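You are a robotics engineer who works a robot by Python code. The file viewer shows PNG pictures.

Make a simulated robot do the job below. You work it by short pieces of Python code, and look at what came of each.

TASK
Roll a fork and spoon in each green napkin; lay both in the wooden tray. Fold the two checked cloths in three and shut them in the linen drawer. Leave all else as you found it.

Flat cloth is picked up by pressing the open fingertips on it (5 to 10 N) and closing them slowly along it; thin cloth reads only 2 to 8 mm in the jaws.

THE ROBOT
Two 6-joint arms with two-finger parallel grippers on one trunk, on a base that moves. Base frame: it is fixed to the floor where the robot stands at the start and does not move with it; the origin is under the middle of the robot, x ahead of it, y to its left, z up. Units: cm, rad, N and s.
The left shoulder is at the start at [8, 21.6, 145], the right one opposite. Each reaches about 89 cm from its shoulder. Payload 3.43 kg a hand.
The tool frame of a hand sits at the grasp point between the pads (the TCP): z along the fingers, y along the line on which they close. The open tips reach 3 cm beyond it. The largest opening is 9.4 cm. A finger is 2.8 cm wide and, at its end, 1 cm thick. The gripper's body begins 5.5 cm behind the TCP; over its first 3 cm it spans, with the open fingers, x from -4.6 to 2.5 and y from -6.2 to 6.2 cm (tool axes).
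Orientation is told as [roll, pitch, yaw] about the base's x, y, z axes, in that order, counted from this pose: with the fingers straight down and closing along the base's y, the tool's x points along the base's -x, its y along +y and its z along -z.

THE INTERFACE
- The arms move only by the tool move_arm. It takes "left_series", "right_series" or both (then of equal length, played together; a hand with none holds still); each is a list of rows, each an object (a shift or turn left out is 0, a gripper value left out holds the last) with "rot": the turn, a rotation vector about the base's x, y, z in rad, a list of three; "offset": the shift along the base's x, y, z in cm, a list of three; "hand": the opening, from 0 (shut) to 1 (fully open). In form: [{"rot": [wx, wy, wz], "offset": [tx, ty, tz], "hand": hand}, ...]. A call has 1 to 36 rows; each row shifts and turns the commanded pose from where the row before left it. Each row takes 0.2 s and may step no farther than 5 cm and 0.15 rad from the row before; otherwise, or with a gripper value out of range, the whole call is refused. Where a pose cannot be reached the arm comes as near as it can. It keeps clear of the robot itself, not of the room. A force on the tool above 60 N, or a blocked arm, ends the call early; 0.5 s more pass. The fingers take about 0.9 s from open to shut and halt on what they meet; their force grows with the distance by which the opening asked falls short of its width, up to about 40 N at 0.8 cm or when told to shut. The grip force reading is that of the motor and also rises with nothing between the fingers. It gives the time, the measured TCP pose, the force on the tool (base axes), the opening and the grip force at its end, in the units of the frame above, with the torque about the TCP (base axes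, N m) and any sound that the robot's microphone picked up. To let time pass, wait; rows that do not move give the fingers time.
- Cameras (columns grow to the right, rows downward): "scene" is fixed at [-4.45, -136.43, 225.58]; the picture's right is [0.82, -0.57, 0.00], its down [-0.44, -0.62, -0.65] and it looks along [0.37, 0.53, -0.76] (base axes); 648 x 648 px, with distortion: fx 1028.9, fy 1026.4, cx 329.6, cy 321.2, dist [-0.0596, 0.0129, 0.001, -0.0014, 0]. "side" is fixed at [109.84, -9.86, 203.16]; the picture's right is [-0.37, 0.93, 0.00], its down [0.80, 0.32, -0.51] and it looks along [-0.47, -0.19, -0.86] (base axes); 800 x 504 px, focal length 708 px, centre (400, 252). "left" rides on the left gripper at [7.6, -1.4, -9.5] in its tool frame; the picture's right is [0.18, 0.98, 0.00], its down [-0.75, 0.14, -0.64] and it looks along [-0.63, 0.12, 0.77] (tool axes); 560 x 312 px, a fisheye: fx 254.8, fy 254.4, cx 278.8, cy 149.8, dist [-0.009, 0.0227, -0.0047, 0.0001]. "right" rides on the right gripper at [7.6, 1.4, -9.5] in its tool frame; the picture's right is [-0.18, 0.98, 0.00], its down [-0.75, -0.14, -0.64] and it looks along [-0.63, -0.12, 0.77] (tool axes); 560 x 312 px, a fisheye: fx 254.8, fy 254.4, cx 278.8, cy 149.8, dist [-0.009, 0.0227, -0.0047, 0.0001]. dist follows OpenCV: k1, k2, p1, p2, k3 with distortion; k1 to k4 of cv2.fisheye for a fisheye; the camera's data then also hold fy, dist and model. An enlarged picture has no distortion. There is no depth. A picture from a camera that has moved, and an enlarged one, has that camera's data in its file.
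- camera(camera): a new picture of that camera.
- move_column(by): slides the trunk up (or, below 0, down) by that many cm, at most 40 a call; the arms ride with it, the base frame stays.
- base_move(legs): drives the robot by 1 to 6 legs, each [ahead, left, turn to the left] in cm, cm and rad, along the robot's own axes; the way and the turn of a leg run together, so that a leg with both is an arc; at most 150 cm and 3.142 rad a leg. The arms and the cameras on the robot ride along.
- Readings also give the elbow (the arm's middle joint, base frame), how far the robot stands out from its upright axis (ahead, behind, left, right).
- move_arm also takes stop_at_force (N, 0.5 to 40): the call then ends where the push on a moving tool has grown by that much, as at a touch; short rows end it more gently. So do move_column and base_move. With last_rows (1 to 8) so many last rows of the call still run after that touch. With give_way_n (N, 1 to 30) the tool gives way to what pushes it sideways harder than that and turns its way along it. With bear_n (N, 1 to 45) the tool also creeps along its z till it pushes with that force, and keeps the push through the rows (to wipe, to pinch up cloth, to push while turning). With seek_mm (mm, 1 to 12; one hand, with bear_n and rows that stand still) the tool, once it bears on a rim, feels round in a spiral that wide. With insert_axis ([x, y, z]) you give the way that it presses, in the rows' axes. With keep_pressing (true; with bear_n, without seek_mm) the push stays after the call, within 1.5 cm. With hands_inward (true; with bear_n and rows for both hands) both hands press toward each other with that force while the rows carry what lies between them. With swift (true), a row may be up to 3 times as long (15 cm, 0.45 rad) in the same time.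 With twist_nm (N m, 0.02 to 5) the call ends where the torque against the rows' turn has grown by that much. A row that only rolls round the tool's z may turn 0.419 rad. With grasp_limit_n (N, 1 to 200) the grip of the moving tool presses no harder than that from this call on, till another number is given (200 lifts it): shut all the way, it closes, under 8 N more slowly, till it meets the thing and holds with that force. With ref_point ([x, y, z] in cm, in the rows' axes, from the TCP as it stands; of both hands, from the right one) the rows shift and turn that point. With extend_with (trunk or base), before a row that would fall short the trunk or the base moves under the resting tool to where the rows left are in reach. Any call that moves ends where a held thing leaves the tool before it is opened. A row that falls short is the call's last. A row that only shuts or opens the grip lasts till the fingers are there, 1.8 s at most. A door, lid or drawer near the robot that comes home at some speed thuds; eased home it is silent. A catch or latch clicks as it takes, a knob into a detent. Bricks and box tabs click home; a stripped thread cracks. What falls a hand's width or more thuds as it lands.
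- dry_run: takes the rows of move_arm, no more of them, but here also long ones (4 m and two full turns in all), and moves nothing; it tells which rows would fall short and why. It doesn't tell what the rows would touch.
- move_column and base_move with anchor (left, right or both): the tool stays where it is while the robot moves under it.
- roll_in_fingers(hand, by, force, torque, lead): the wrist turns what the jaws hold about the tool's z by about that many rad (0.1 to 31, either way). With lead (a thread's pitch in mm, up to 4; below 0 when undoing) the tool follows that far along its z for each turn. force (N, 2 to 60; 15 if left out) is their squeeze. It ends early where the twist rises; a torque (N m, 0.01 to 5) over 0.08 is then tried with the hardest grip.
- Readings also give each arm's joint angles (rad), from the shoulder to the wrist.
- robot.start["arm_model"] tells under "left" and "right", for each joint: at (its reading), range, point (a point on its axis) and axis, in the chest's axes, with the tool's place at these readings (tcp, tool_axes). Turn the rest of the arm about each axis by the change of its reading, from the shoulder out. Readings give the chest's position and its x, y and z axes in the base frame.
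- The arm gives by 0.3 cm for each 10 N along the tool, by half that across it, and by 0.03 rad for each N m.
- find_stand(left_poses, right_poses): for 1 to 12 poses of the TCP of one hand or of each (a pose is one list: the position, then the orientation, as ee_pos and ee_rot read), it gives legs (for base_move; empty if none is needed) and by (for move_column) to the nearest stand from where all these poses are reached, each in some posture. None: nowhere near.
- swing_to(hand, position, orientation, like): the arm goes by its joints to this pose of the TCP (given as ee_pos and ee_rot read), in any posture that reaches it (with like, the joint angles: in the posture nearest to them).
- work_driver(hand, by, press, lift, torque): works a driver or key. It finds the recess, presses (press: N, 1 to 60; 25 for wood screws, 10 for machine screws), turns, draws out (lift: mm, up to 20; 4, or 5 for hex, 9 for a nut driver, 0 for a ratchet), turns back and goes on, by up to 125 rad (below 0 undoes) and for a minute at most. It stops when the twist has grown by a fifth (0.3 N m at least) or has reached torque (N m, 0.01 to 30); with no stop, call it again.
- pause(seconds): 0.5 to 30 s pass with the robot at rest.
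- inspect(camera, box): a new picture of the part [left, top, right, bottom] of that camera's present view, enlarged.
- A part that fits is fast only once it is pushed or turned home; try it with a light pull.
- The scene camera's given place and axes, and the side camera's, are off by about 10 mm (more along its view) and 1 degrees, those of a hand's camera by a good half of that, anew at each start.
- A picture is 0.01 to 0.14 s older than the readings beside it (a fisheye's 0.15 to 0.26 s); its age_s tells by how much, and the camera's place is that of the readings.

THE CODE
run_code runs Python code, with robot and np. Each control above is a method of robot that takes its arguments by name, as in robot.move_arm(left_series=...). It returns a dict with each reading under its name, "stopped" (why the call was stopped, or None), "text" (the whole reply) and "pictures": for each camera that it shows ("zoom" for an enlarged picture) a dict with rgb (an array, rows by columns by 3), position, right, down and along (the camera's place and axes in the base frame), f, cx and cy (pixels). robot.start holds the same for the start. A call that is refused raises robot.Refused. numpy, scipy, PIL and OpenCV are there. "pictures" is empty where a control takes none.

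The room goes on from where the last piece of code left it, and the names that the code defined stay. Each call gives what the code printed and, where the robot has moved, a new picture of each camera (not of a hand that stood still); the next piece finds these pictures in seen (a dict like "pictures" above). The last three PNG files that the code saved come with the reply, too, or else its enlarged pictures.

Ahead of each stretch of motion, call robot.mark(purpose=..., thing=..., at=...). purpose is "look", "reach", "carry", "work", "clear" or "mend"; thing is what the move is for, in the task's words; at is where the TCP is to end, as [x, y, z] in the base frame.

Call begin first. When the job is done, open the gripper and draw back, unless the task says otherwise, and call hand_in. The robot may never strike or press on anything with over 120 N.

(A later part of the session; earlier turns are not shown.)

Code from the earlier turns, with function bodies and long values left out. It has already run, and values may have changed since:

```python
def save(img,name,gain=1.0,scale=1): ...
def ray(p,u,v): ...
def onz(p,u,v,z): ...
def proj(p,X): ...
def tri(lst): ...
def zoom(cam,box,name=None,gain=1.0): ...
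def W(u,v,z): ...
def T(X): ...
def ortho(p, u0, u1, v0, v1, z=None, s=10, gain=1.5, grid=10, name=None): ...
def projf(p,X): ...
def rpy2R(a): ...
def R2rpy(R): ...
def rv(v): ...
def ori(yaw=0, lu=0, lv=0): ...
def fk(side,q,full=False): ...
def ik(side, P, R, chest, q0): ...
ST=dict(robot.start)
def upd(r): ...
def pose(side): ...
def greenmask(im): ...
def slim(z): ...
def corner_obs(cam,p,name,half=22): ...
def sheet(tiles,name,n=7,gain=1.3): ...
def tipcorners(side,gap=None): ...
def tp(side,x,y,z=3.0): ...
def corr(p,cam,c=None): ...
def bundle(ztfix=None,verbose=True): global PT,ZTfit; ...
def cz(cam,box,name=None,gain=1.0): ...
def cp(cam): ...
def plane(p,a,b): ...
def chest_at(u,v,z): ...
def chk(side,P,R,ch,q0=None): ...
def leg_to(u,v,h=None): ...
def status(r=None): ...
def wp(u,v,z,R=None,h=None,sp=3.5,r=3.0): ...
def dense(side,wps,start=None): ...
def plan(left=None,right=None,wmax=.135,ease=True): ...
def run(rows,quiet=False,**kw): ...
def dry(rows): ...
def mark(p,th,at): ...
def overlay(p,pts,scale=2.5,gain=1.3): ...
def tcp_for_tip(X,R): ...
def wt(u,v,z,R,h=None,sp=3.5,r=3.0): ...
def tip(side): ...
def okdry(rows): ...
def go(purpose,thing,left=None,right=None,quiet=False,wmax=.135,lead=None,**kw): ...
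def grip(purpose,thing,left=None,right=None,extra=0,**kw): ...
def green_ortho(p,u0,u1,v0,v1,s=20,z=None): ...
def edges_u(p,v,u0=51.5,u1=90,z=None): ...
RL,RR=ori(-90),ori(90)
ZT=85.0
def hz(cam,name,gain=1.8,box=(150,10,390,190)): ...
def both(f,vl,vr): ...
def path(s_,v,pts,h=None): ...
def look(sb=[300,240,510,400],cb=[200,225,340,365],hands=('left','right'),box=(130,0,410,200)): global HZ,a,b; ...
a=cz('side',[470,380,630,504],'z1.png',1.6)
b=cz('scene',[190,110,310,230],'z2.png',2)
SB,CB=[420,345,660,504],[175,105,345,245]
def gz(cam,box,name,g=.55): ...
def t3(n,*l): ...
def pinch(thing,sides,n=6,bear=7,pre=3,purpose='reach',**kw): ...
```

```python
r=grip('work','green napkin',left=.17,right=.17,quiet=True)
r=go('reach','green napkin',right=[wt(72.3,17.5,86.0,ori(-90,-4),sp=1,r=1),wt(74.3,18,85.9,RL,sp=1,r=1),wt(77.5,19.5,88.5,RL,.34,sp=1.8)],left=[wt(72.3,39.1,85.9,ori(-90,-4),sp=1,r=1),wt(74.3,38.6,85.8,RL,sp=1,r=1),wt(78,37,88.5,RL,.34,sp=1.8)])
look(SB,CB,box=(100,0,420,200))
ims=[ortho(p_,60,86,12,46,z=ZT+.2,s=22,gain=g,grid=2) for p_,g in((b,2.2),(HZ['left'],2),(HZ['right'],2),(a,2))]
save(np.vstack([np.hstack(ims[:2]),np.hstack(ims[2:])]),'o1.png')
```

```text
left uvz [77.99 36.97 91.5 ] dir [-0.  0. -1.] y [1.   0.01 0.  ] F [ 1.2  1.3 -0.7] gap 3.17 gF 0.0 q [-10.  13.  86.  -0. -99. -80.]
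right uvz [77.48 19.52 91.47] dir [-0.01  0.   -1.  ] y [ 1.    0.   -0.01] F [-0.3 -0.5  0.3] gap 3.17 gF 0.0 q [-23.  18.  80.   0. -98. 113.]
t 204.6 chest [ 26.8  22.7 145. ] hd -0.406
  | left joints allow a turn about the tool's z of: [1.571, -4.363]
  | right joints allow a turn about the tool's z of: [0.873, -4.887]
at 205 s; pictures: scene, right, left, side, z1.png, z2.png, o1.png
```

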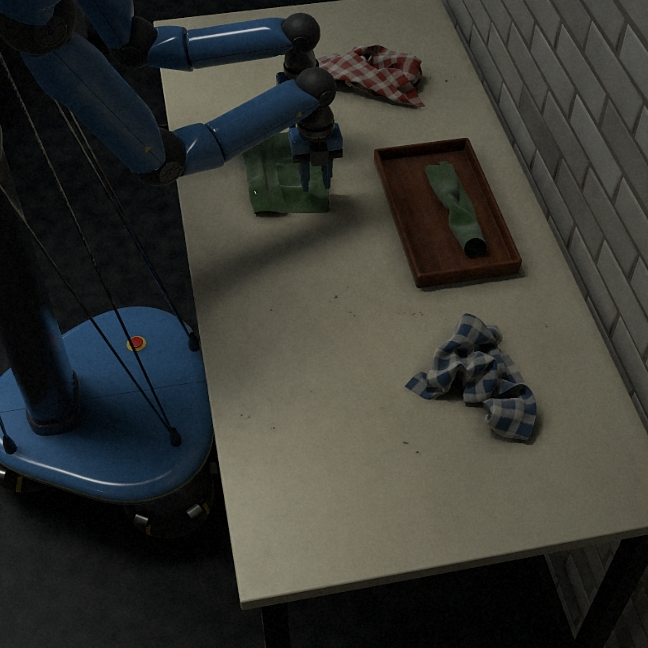

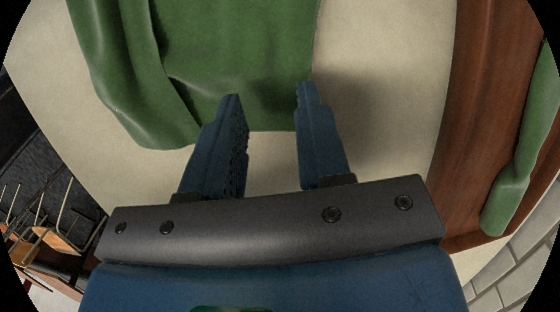

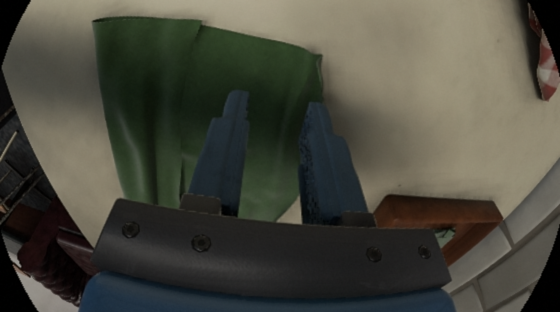

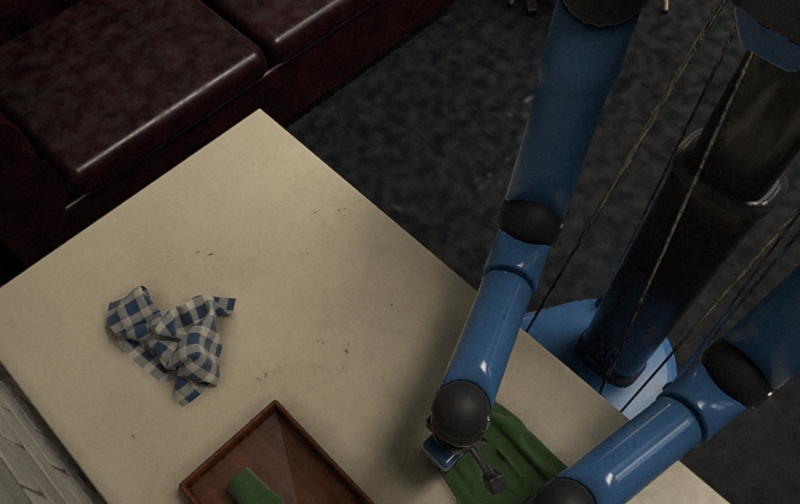

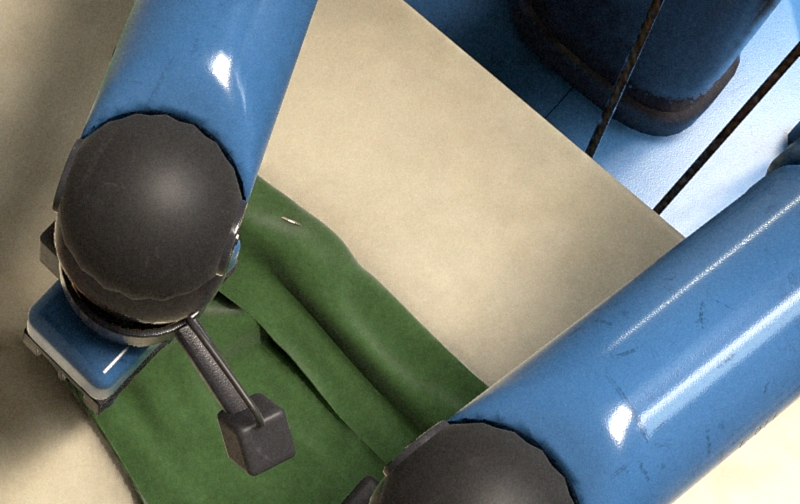

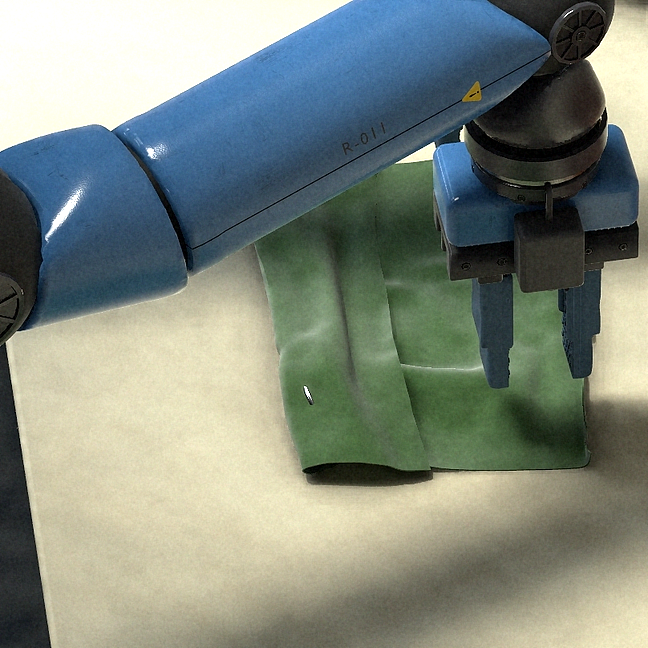

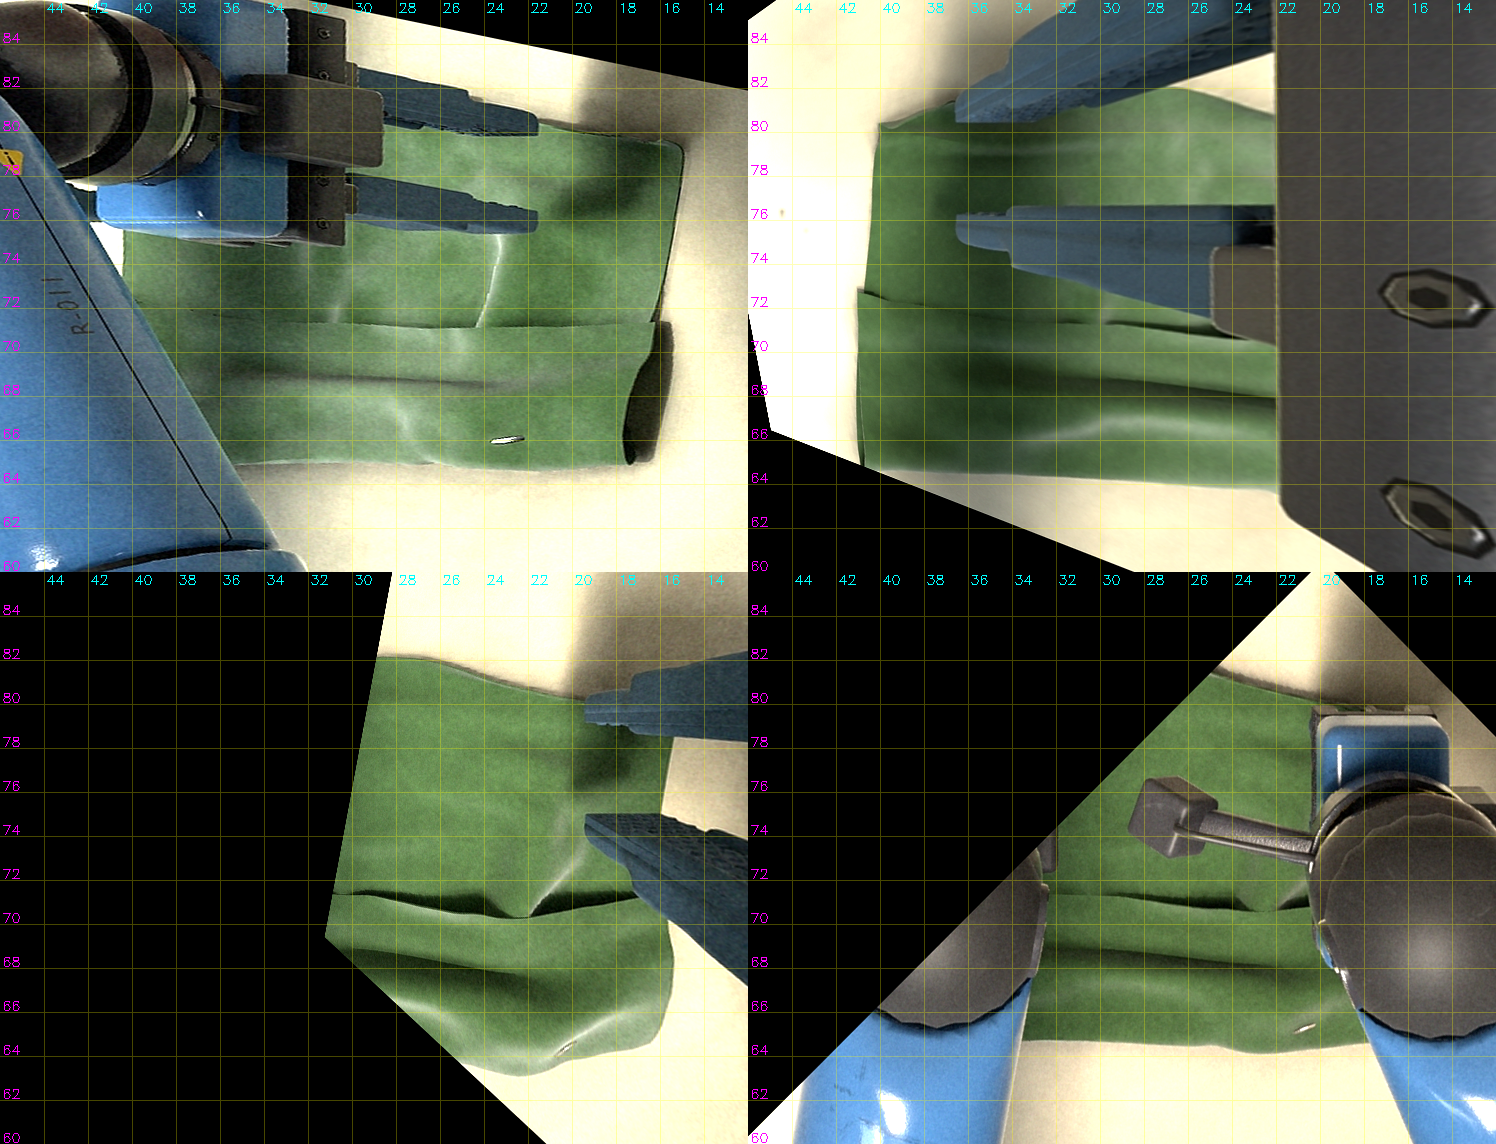

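```python
VL,VR=36.9,19.7
r=go('reach','green napkin',left=path('left',VL,[(78.7,86.6,0,1.5,.34),(78.7,85.4,0,1,.34)]),right=path('right',VR,[(77.85,86.6,0,1.5,.34),(77.85,85.4,0,1,.34)]),quiet=True)
r=pinch('green napkin',['left','right'],n=4,grasp_limit_n=10)
assert ST['left_finger_gap']>.1 and ST['right_finger_gap']>.1
pl=[(77.5,89,4,1.6),(74.3,92.4,10,1.8),(69.5,93,17,1.8),(65.2,90.8,24,1.6),(62.6,87.2,26,1.2)]
pr=[(76.8,89,4,1.6),(74,92,10,1.8),(69.7,92.6,17,1.8),(65.9,90.9,24,1.6),(63.7,87.9,26,1.2)]
r=go('work','green napkin',left=path('left',VL,pl),right=path('right',VR,pr));print(tip('left'),tip('right'))
look(SB,CB)
```

```text
left uvz [78.77 36.86 88.14] dir [ 0. -0. -1.] y [ 1. -0.  0.] F [ 1.3 -1.1  6.8] gap 0.23 gF 15.1 q [-10.  15.  78.   0. -92. -81.]
right uvz [77.83 19.72 88.14] dir [ 0.01  0.   -1.  ] y [1.   0.   0.01] F [ 0.9 -0.5  5.7] gap 0.23 gF 14.5 q [-23.  18.  73.  -0. -91. 113.]
t 209.9 chest [ 26.7  22.7 145. ] hd -0.406
  | left_mean force: [0.83, -0.86, 6.39]
  | right_mean force: [1.13, -0.97, 6.04]
  | left joints allow a turn about the tool's z of: [1.571, -4.363]
  | right joints allow a turn about the tool's z of: [0.873, -4.887]
left uvz [61.23 36.95 89.51] dir [ 0.43 -0.   -0.9 ] y [ 0.9  -0.    0.43] F [0.8 0.8 0.8] gap 0.23 gF 15.1 q [-23. -26. 118. -10. -68. -66.]
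right uvz [62.41 19.72 90.39] dir [ 0.43 -0.   -0.9 ] y [ 0.9  -0.    0.43] F [1.8 0.8 3.1] gap 0.23 gF 13.7 q [-45. -15. 111. -18. -78. 136.]
t 213.8 chest [ 26.8  22.7 145. ] hd -0.406
  | left joints allow a turn about the tool's z of: [1.745, -4.014]
  | right joints allow a turn about the tool's z of: [0.524, -5.236]
[62.52419201 36.93840659 86.80218019] [63.70463632 19.71301641 87.68475617]
at 214 s; pictures: scene, right, left, side, z3.png, z1.png, z2.png
```

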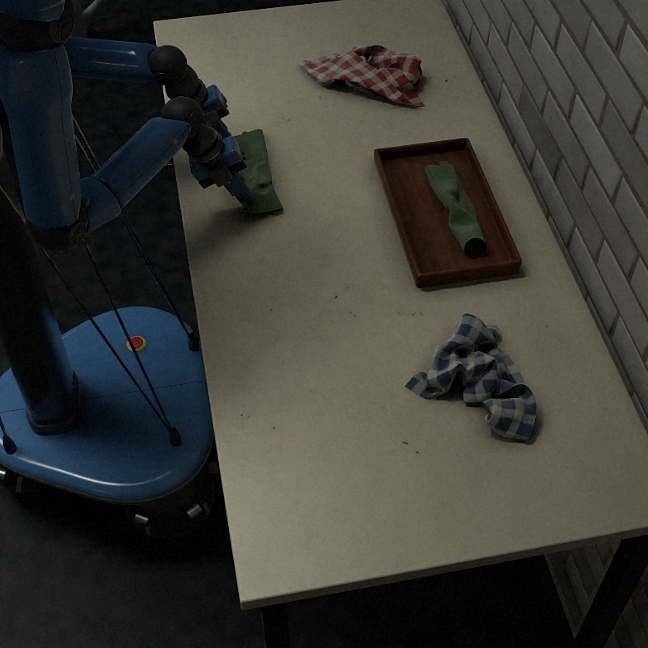

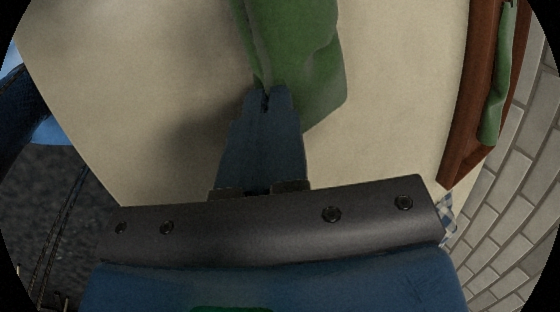

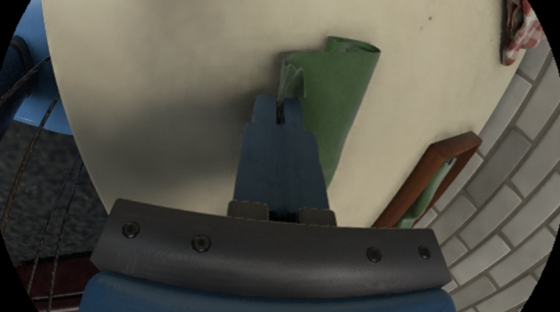

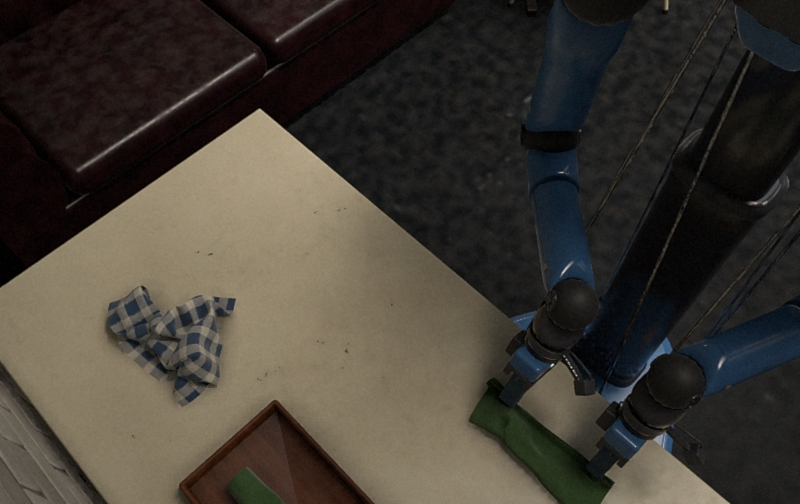

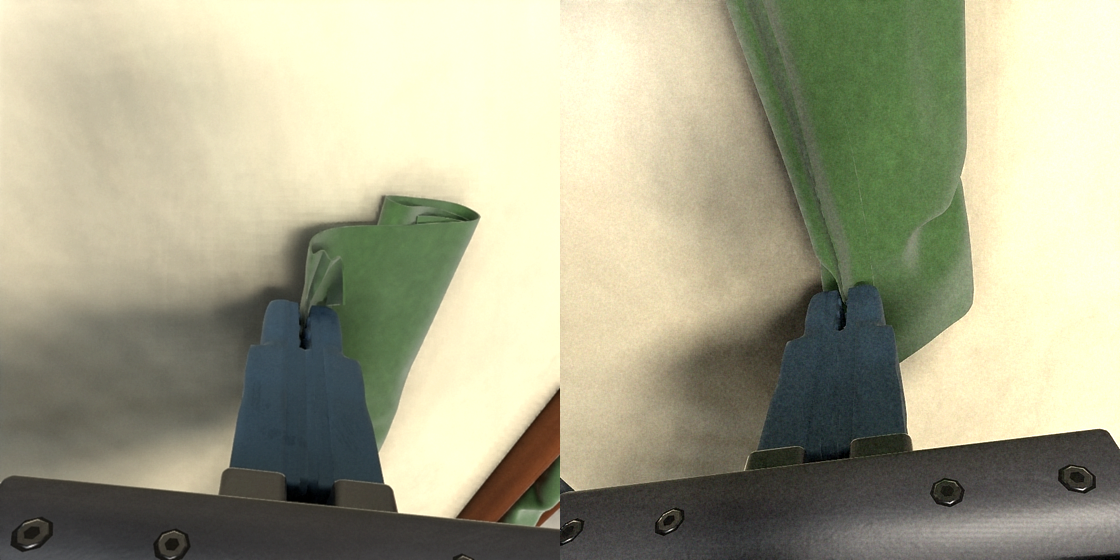

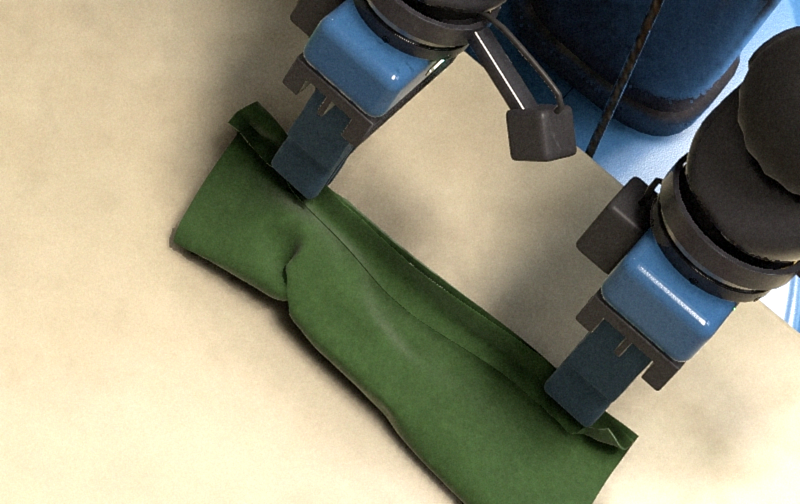

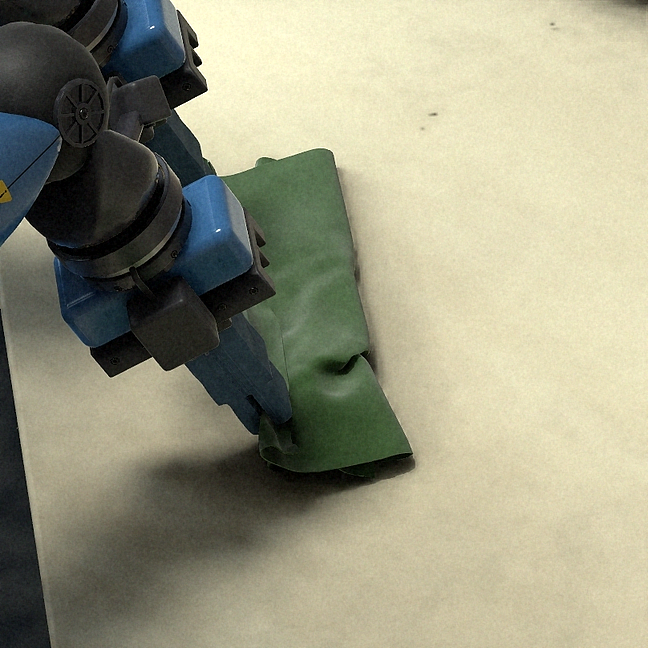

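```python
r=go('work','green napkin',left=path('left',VL,[(62.2,86.2,20,1)]),right=path('right',VR,[(63.0,86.4,20,1)]),quiet=True)
r=grip('work','green napkin',left=.17,right=.17,quiet=True)
r=go('work','green napkin',left=path('left',VL,[(60.5,85.7,8,.9),(57,85.55,-2,1.0),(56.6,88,-2,1.5,.3)]),right=path('right',VR,[(61.3,85.75,8,.9),(57.6,85.55,-2,1.0),(57.2,88,-2,1.5,.3)]))
look(SB,CB,hands=())
o1=ortho(a,54,76,12,46,z=ZT+.3,s=22,gain=1.8,grid=2);o2=ortho(b,54,76,12,46,z=ZT+.3,s=22,gain=2.2,grid=2)
save(np.hstack([o1,o2]),'o1.png')
e1=gz('scene',[230,175,290,235],'z2.png',.5)
```

```text
left uvz [56.69 36.88 90.97] dir [-0.04  0.   -1.  ] y [ 1.    0.   -0.04] F [ 1.5 -0.3 -0.5] gap 2.83 gF 0.0 q [ -18.  -19.  119.    0. -102.  -72.]
right uvz [57.33 19.69 90.99] dir [-0.04 -0.   -1.  ] y [ 1.   -0.   -0.03] F [ 0.8 -0.2 -0.1] gap 2.83 gF 0.0 q [ -39.   -9.  111.    1. -104.  129.]
t 222.5 chest [ 26.8  22.7 145. ] hd -0.406
  | left joints allow a turn about the tool's z of: [1.745, -4.189]
  | right joints allow a turn about the tool's z of: [0.698, -5.236]
at 223 s; pictures: scene, right, left, side, z1.png, o1.png, z2.png
```

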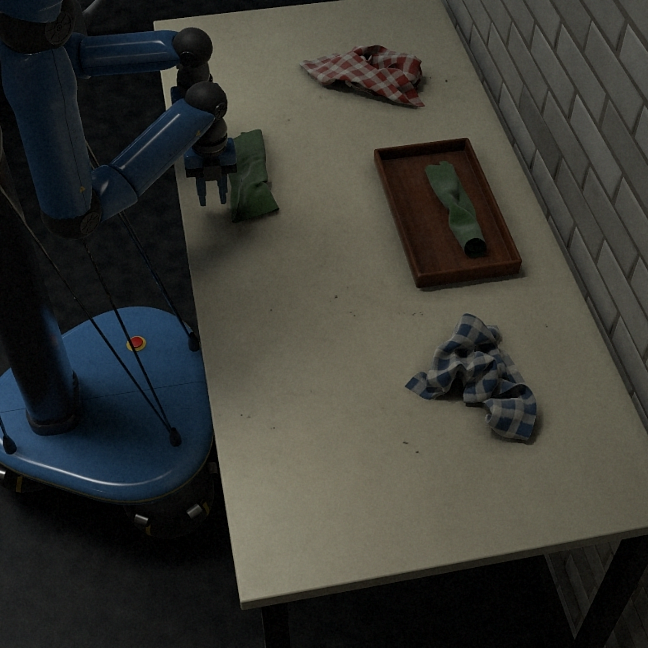

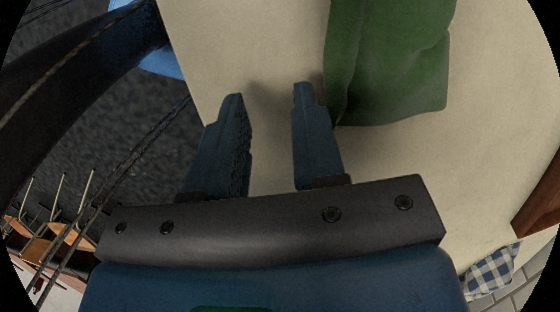

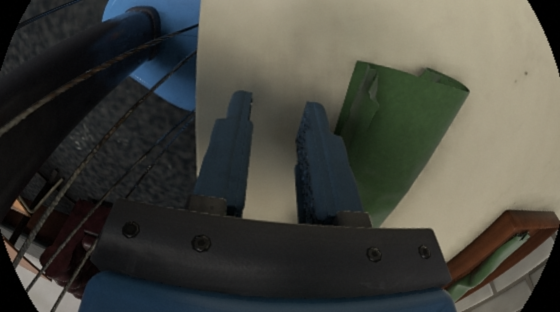

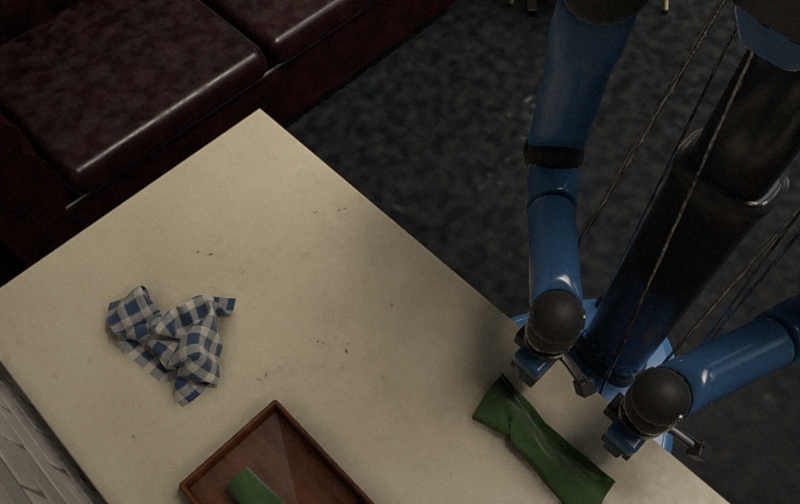

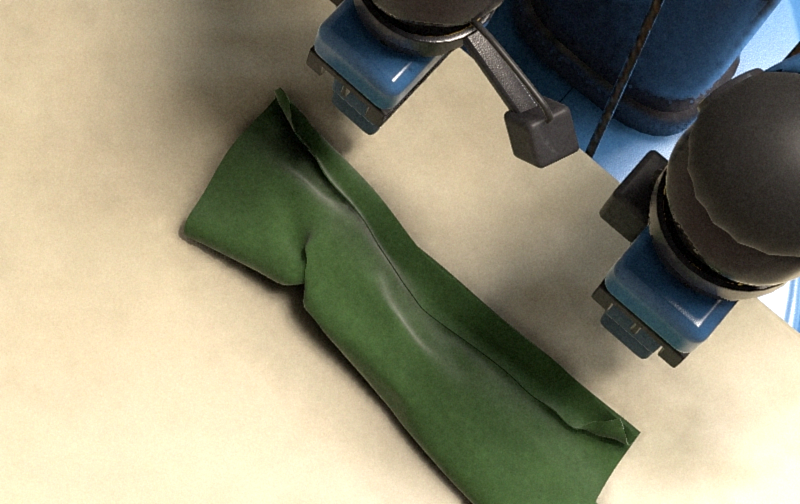

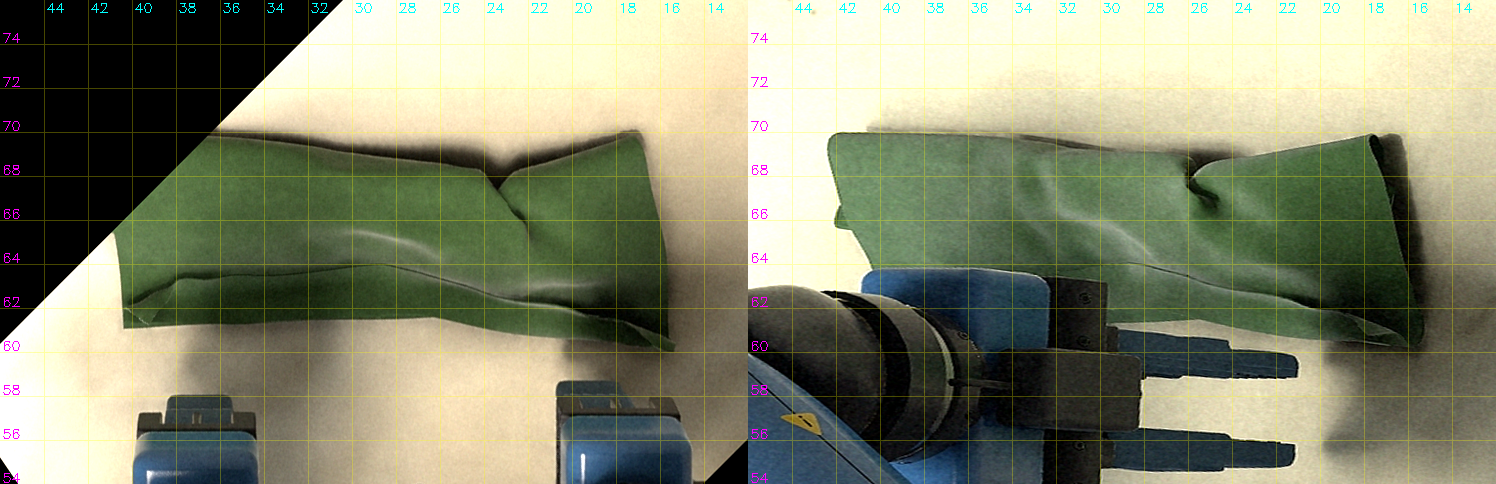

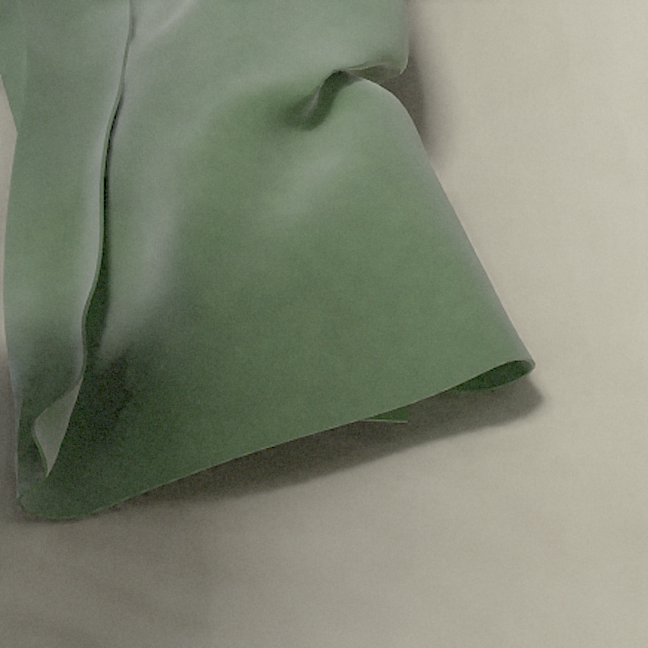

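```python
Rq=ori(-95)
r=go('reach','green napkin',right=[wt(58.5,21,91.5,RL,.55,sp=2.5),wt(66.6,27.9,91,Rq,.72,sp=2.5,r=2),wt(66.6,27.9,85.55,Rq,sp=1.3)],
   left=[wt(57.5,42,91.5,RL,sp=3),wt(63,52,93,ori(-60),.38,sp=3.5),wt(67,55,94,ori(-40),sp=2.5)],quiet=True)
mark('reach','rolled napkin',pose('right')[0])
r=run({'right':[dict(hand=h) for h in(.6,.46,.32,.18,.0)]+[{},{},{}]},grasp_limit_n=14)
assert ST['right_finger_gap']>.8
r=go('carry','rolled napkin',right=[wt(67,27.8,89,ori(-95,2),sp=1.5),wt(75,22,95,ori(-90,10),sp=2.5)]);print(tip('right'))
e1=gz('scene',[260,150,335,225],'z2.png',.5)
e3=gz('side',[405,365,565,504],'z1.png',.6)
e2=gz('right',[140,0,400,160],'z3.png',.6)
```

```text
left uvz [67.02 54.96 97.  ] dir [ 0.  0. -1.] y [0.64 0.77 0.  ] F [-0.2 -0.4  0.6] gap 3.52 gF 0.2 q [  18.   -1.  113.    0. -113.  -58.]
right uvz [66.55 27.96 88.53] dir [ 0. -0. -1.] y [ 1.   -0.09  0.  ] F [3.1 1.1 3. ] gap 1.15 gF 13.6 q [-40.   9.  86.  -0. -95. 135.]
t 230.8 chest [ 26.8  22.7 145. ] hd -0.406
  | left_mean force: [-0.32, -0.27, 0.53]
  | right_mean force: [1.59, -0.73, 1.79]
  | right joints allow a turn about the tool's z of: [0.524, -5.236]
left uvz [67.02 54.98 97.  ] dir [ 0.  0. -1.] y [0.64 0.77 0.  ] F [-0.3 -0.3  0.7] gap 3.52 gF 0.1 q [  18.   -1.  113.    0. -113.  -58.]
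right uvz [74.53 21.91 97.96] dir [ 0.18  0.   -0.98] y [0.98 0.   0.18] F [ 0.5  1.1 -0.3] gap 0.21 gF 16.7 q [ -30.   11.  100.   -5. -102.  118.]
t 233.0 chest [ 26.8  22.7 145. ] hd -0.406
  | right joints allow a turn about the tool's z of: [0.873, -5.061]
[75.05234461 21.91440393 95.00634418]
at 234 s; pictures: scene, right, left, side, z2.png, z1.png, z3.png
```

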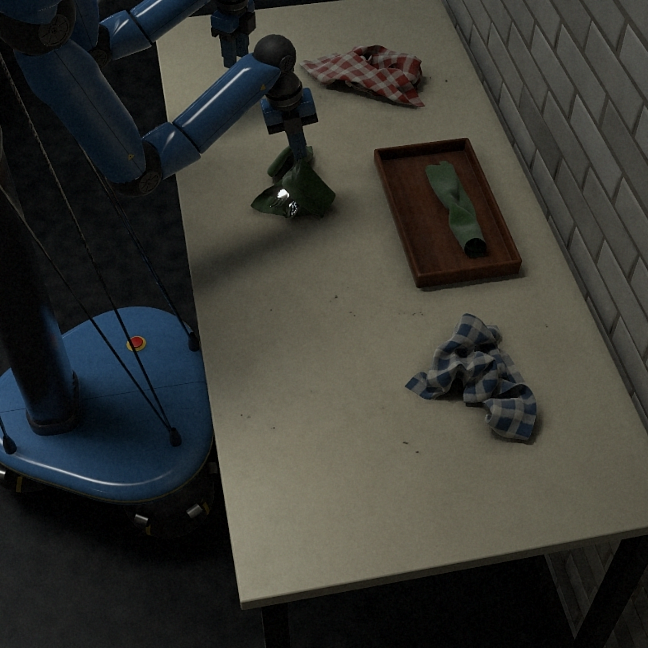

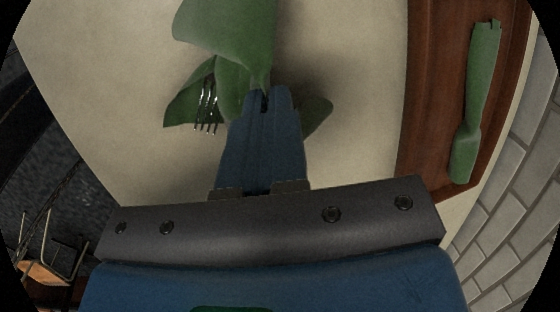

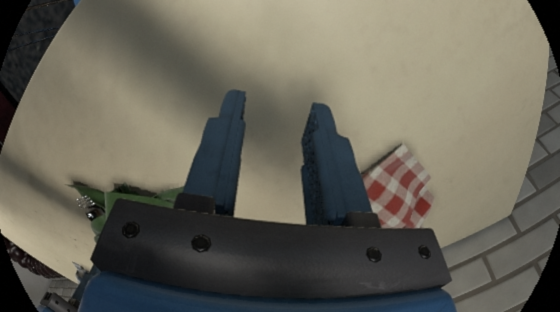

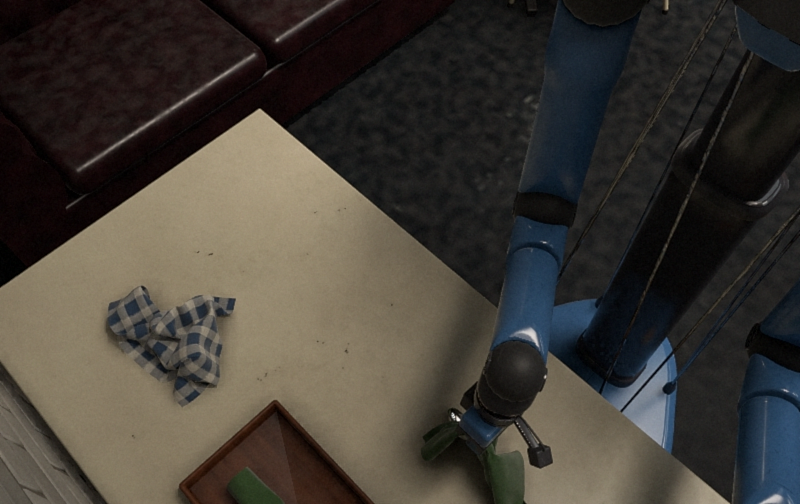

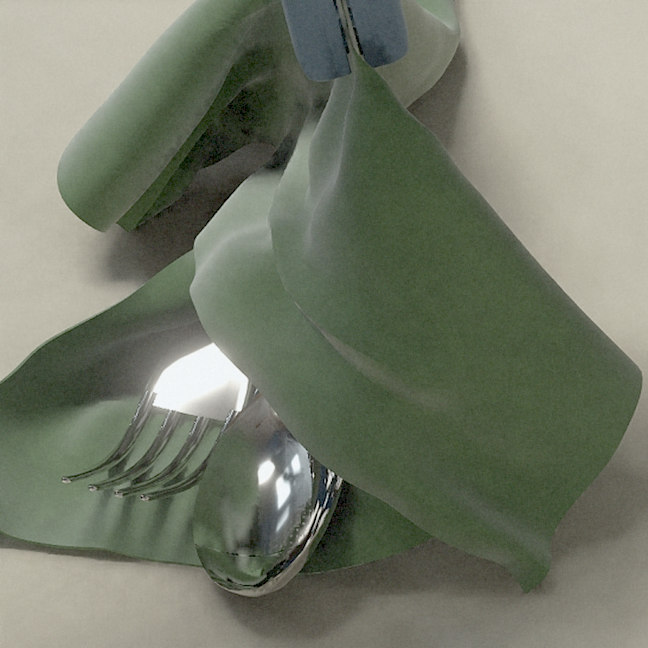

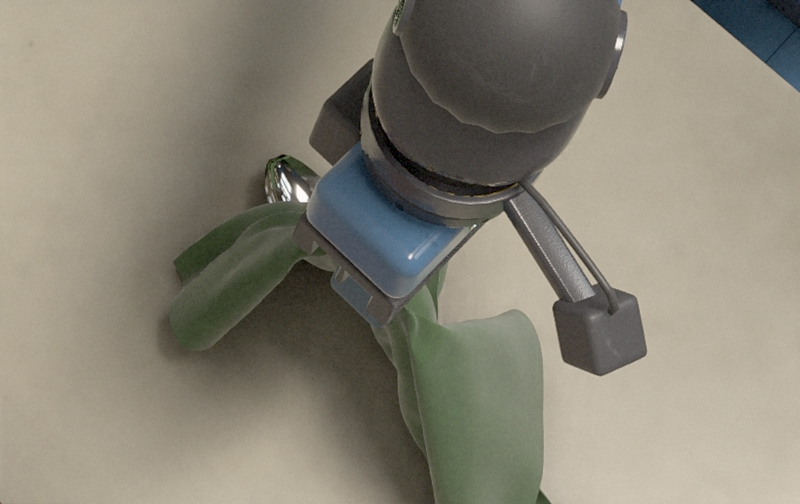

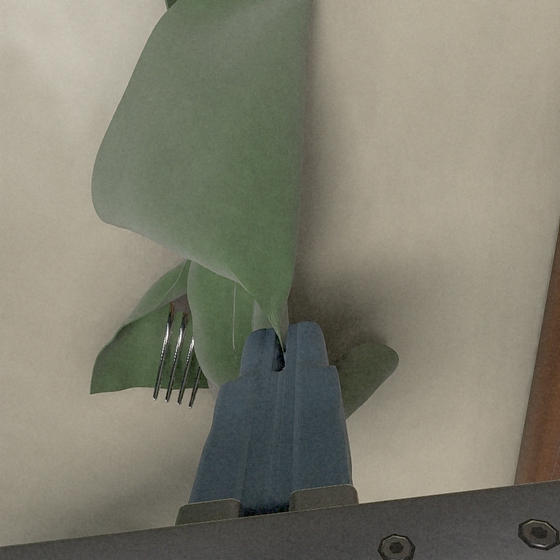

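```python
e1=gz('scene',[235,125,345,235],'z2.png',.55)
e3=gz('side',[400,380,560,504],'z1.png',.6)
e2=cz('right',[120,0,420,170],None);e4=cz('left',[50,150,200,250],None)
save(np.hstack([255*(e2['rgb']/255.)**.6,255*(e4['rgb']/255.)**.6]),'z3.png')
```

```text
at 234 s; pictures: z2.png, z1.png, z3.png
```

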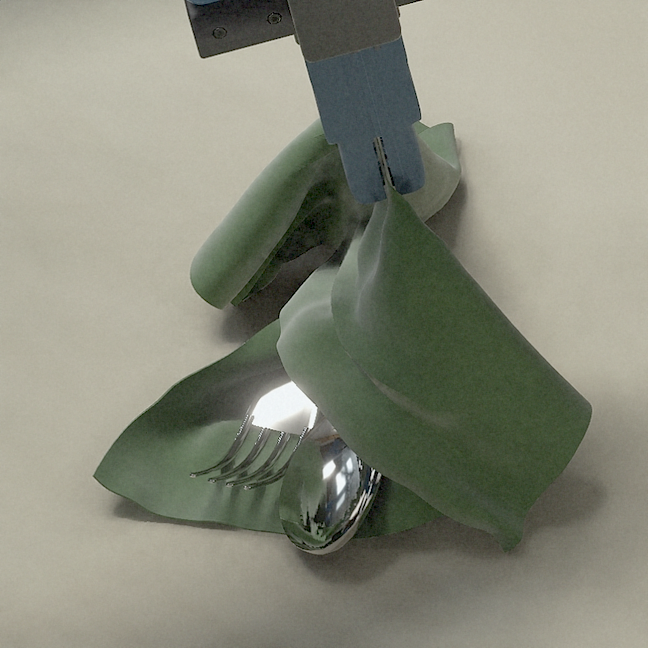

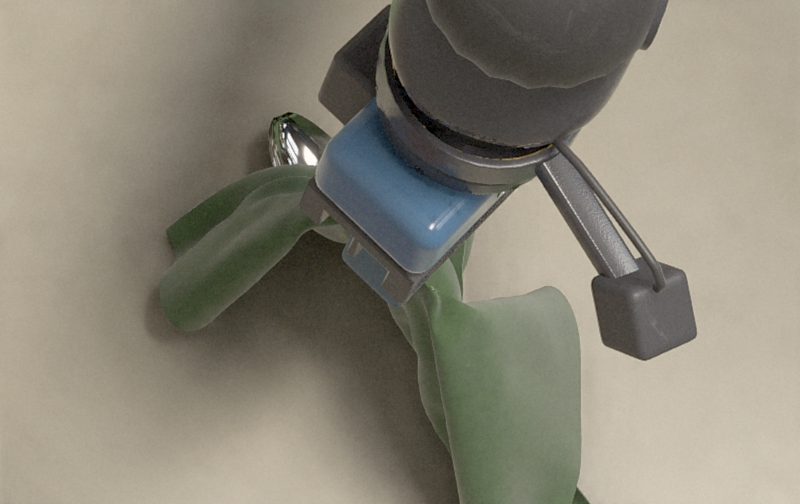

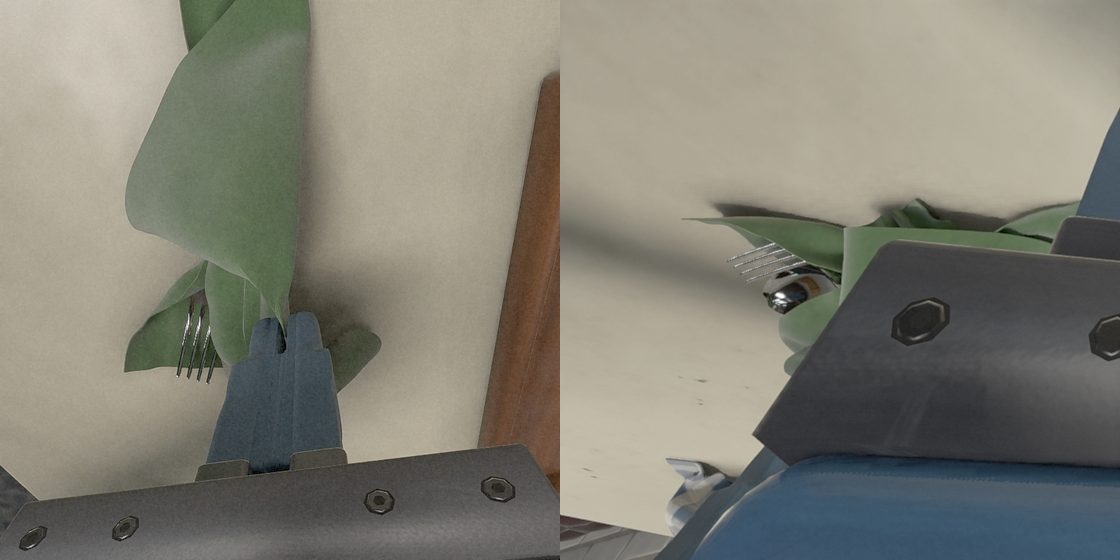

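```python
r=go('mend','green napkin',right=[wt(74,28,99,ori(-90,20),sp=1.6),wt(73,36,106,ori(-90,38),sp=1.8)],left=[wt(66,60,95,ori(-40),sp=2.5),wt(64,66,96,ori(-40,10),sp=2.5)])
e1=gz('scene',[200,40,400,240],'z2.png',.6)
e3=gz('side',[400,340,660,504],'z1.png',.7)
```

```text
left uvz [63.51 65.98 99.  ] dir [ 0.17 -0.   -0.99] y [0.63 0.77 0.11] F [ 1.6 -1.2  0.1] gap 3.52 gF 0.1 q [  41.   -1.  117.    7. -108.  -78.]
right uvz [ 71.12  36.1  108.35] dir [ 0.61  0.   -0.79] y [ 0.79 -0.01  0.61] F [ 2.7 -0.6  1.5] gap 0.21 gF 16.6 q [-56.  16. 106. -31. -97. 136.]
t 236.9 chest [ 26.8  22.7 145. ] hd -0.406
  | left joints allow a turn about the tool's z of: [1.571, -4.363]
  | right joints allow a turn about the tool's z of: [0.524, -5.236]
at 238 s; pictures: scene, right, left, side, z2.png, z1.png
```

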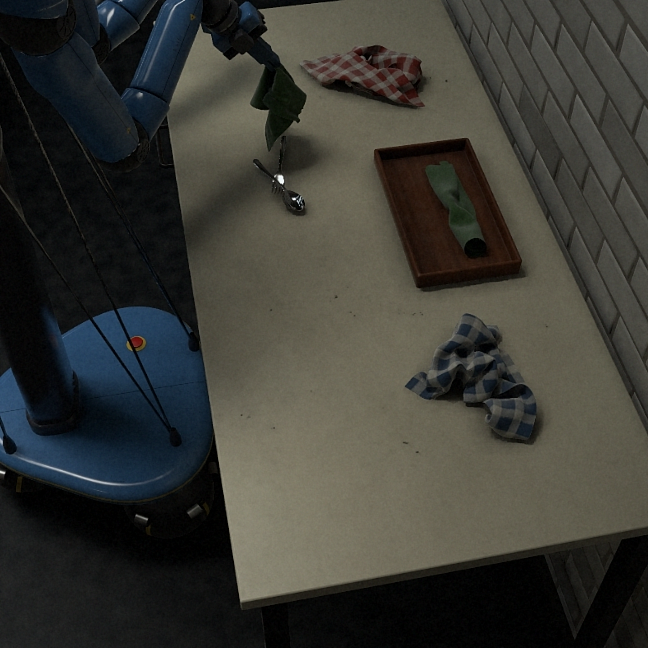

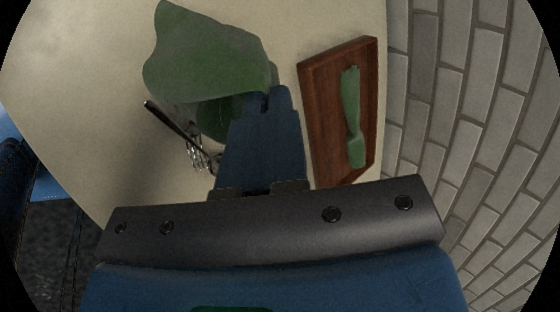

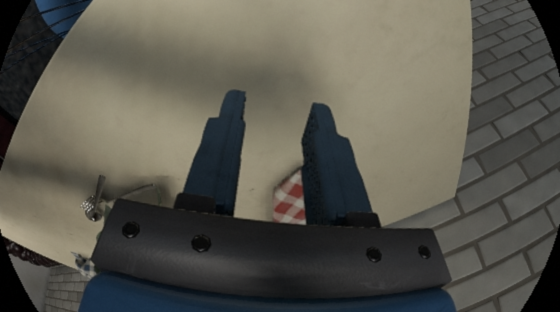

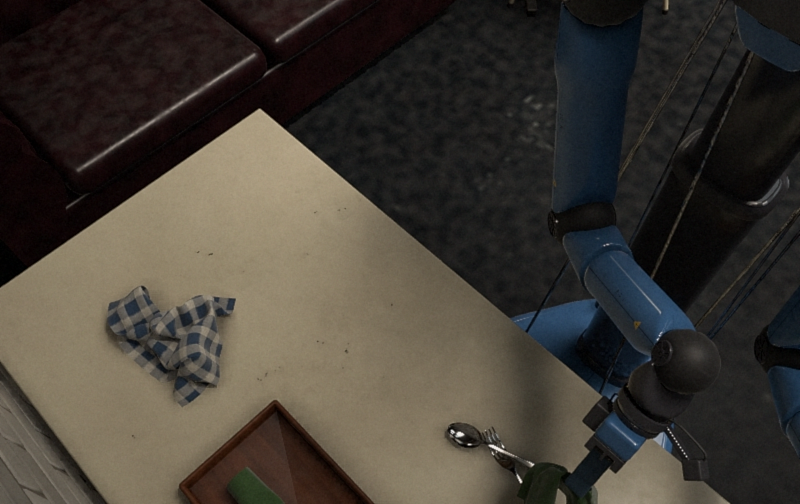

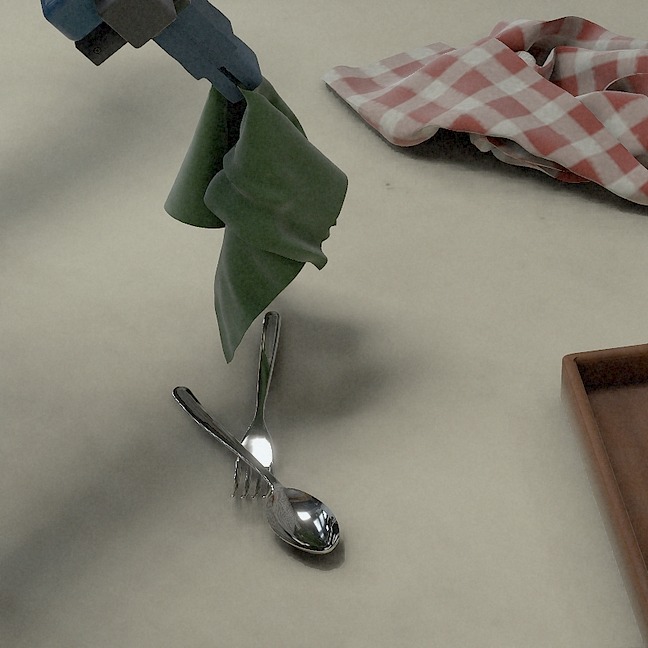

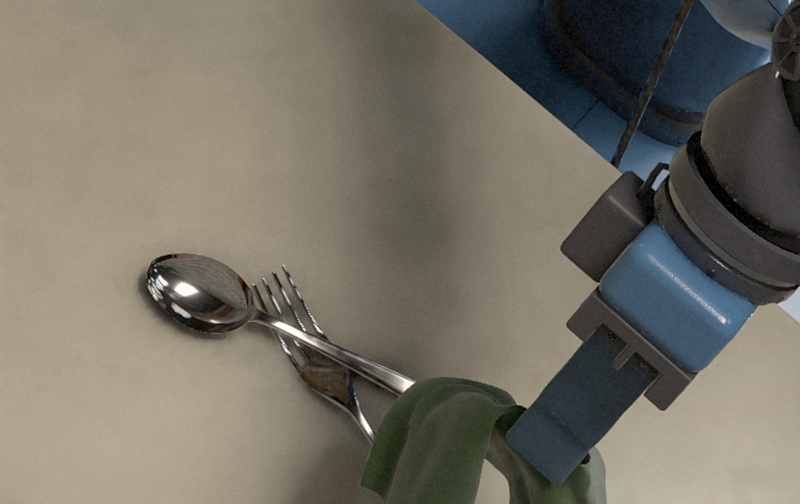

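```python
mark('mend','green napkin',W(71,13,108))
r=upd(robot.base_move(legs=[leg_to(27,-1)]))
r=go('mend','green napkin',right=[wt(72,-8,107,ori(-90,38),sp=2.5)],left=[wt(66,22,97,ori(-60,10),.45,sp=2.5)])
e1=gz('scene',[250,170,390,310],'z2.png',.55)
e3=gz('side',[260,280,440,440],'z1.png',.6)
```

```text
left uvz [65.46 22.09 99.92] dir [ 0.17 -0.   -0.98] y [0.85 0.5  0.15] F [ 0.8  0.4 -1.1] gap 4.23 gF 0.0 q [   3.  -10.  128.    1. -108.  -63.]
right uvz [ 70.18  -7.86 109.32] dir [ 0.62  0.   -0.79] y [0.79 0.   0.62] F [4.4 3.1 2.9] gap 0.21 gF 16.2 q [-33.  -6. 134. -19. -95. 115.]
t 243.9 chest [ 26.8  -0.9 145. ] hd -0.418
  | left joints allow a turn about the tool's z of: [1.92, -4.014]
  | right joints allow a turn about the tool's z of: [0.873, -4.887]
at 245 s; pictures: scene, right, left, side, z2.png, z1.png
```

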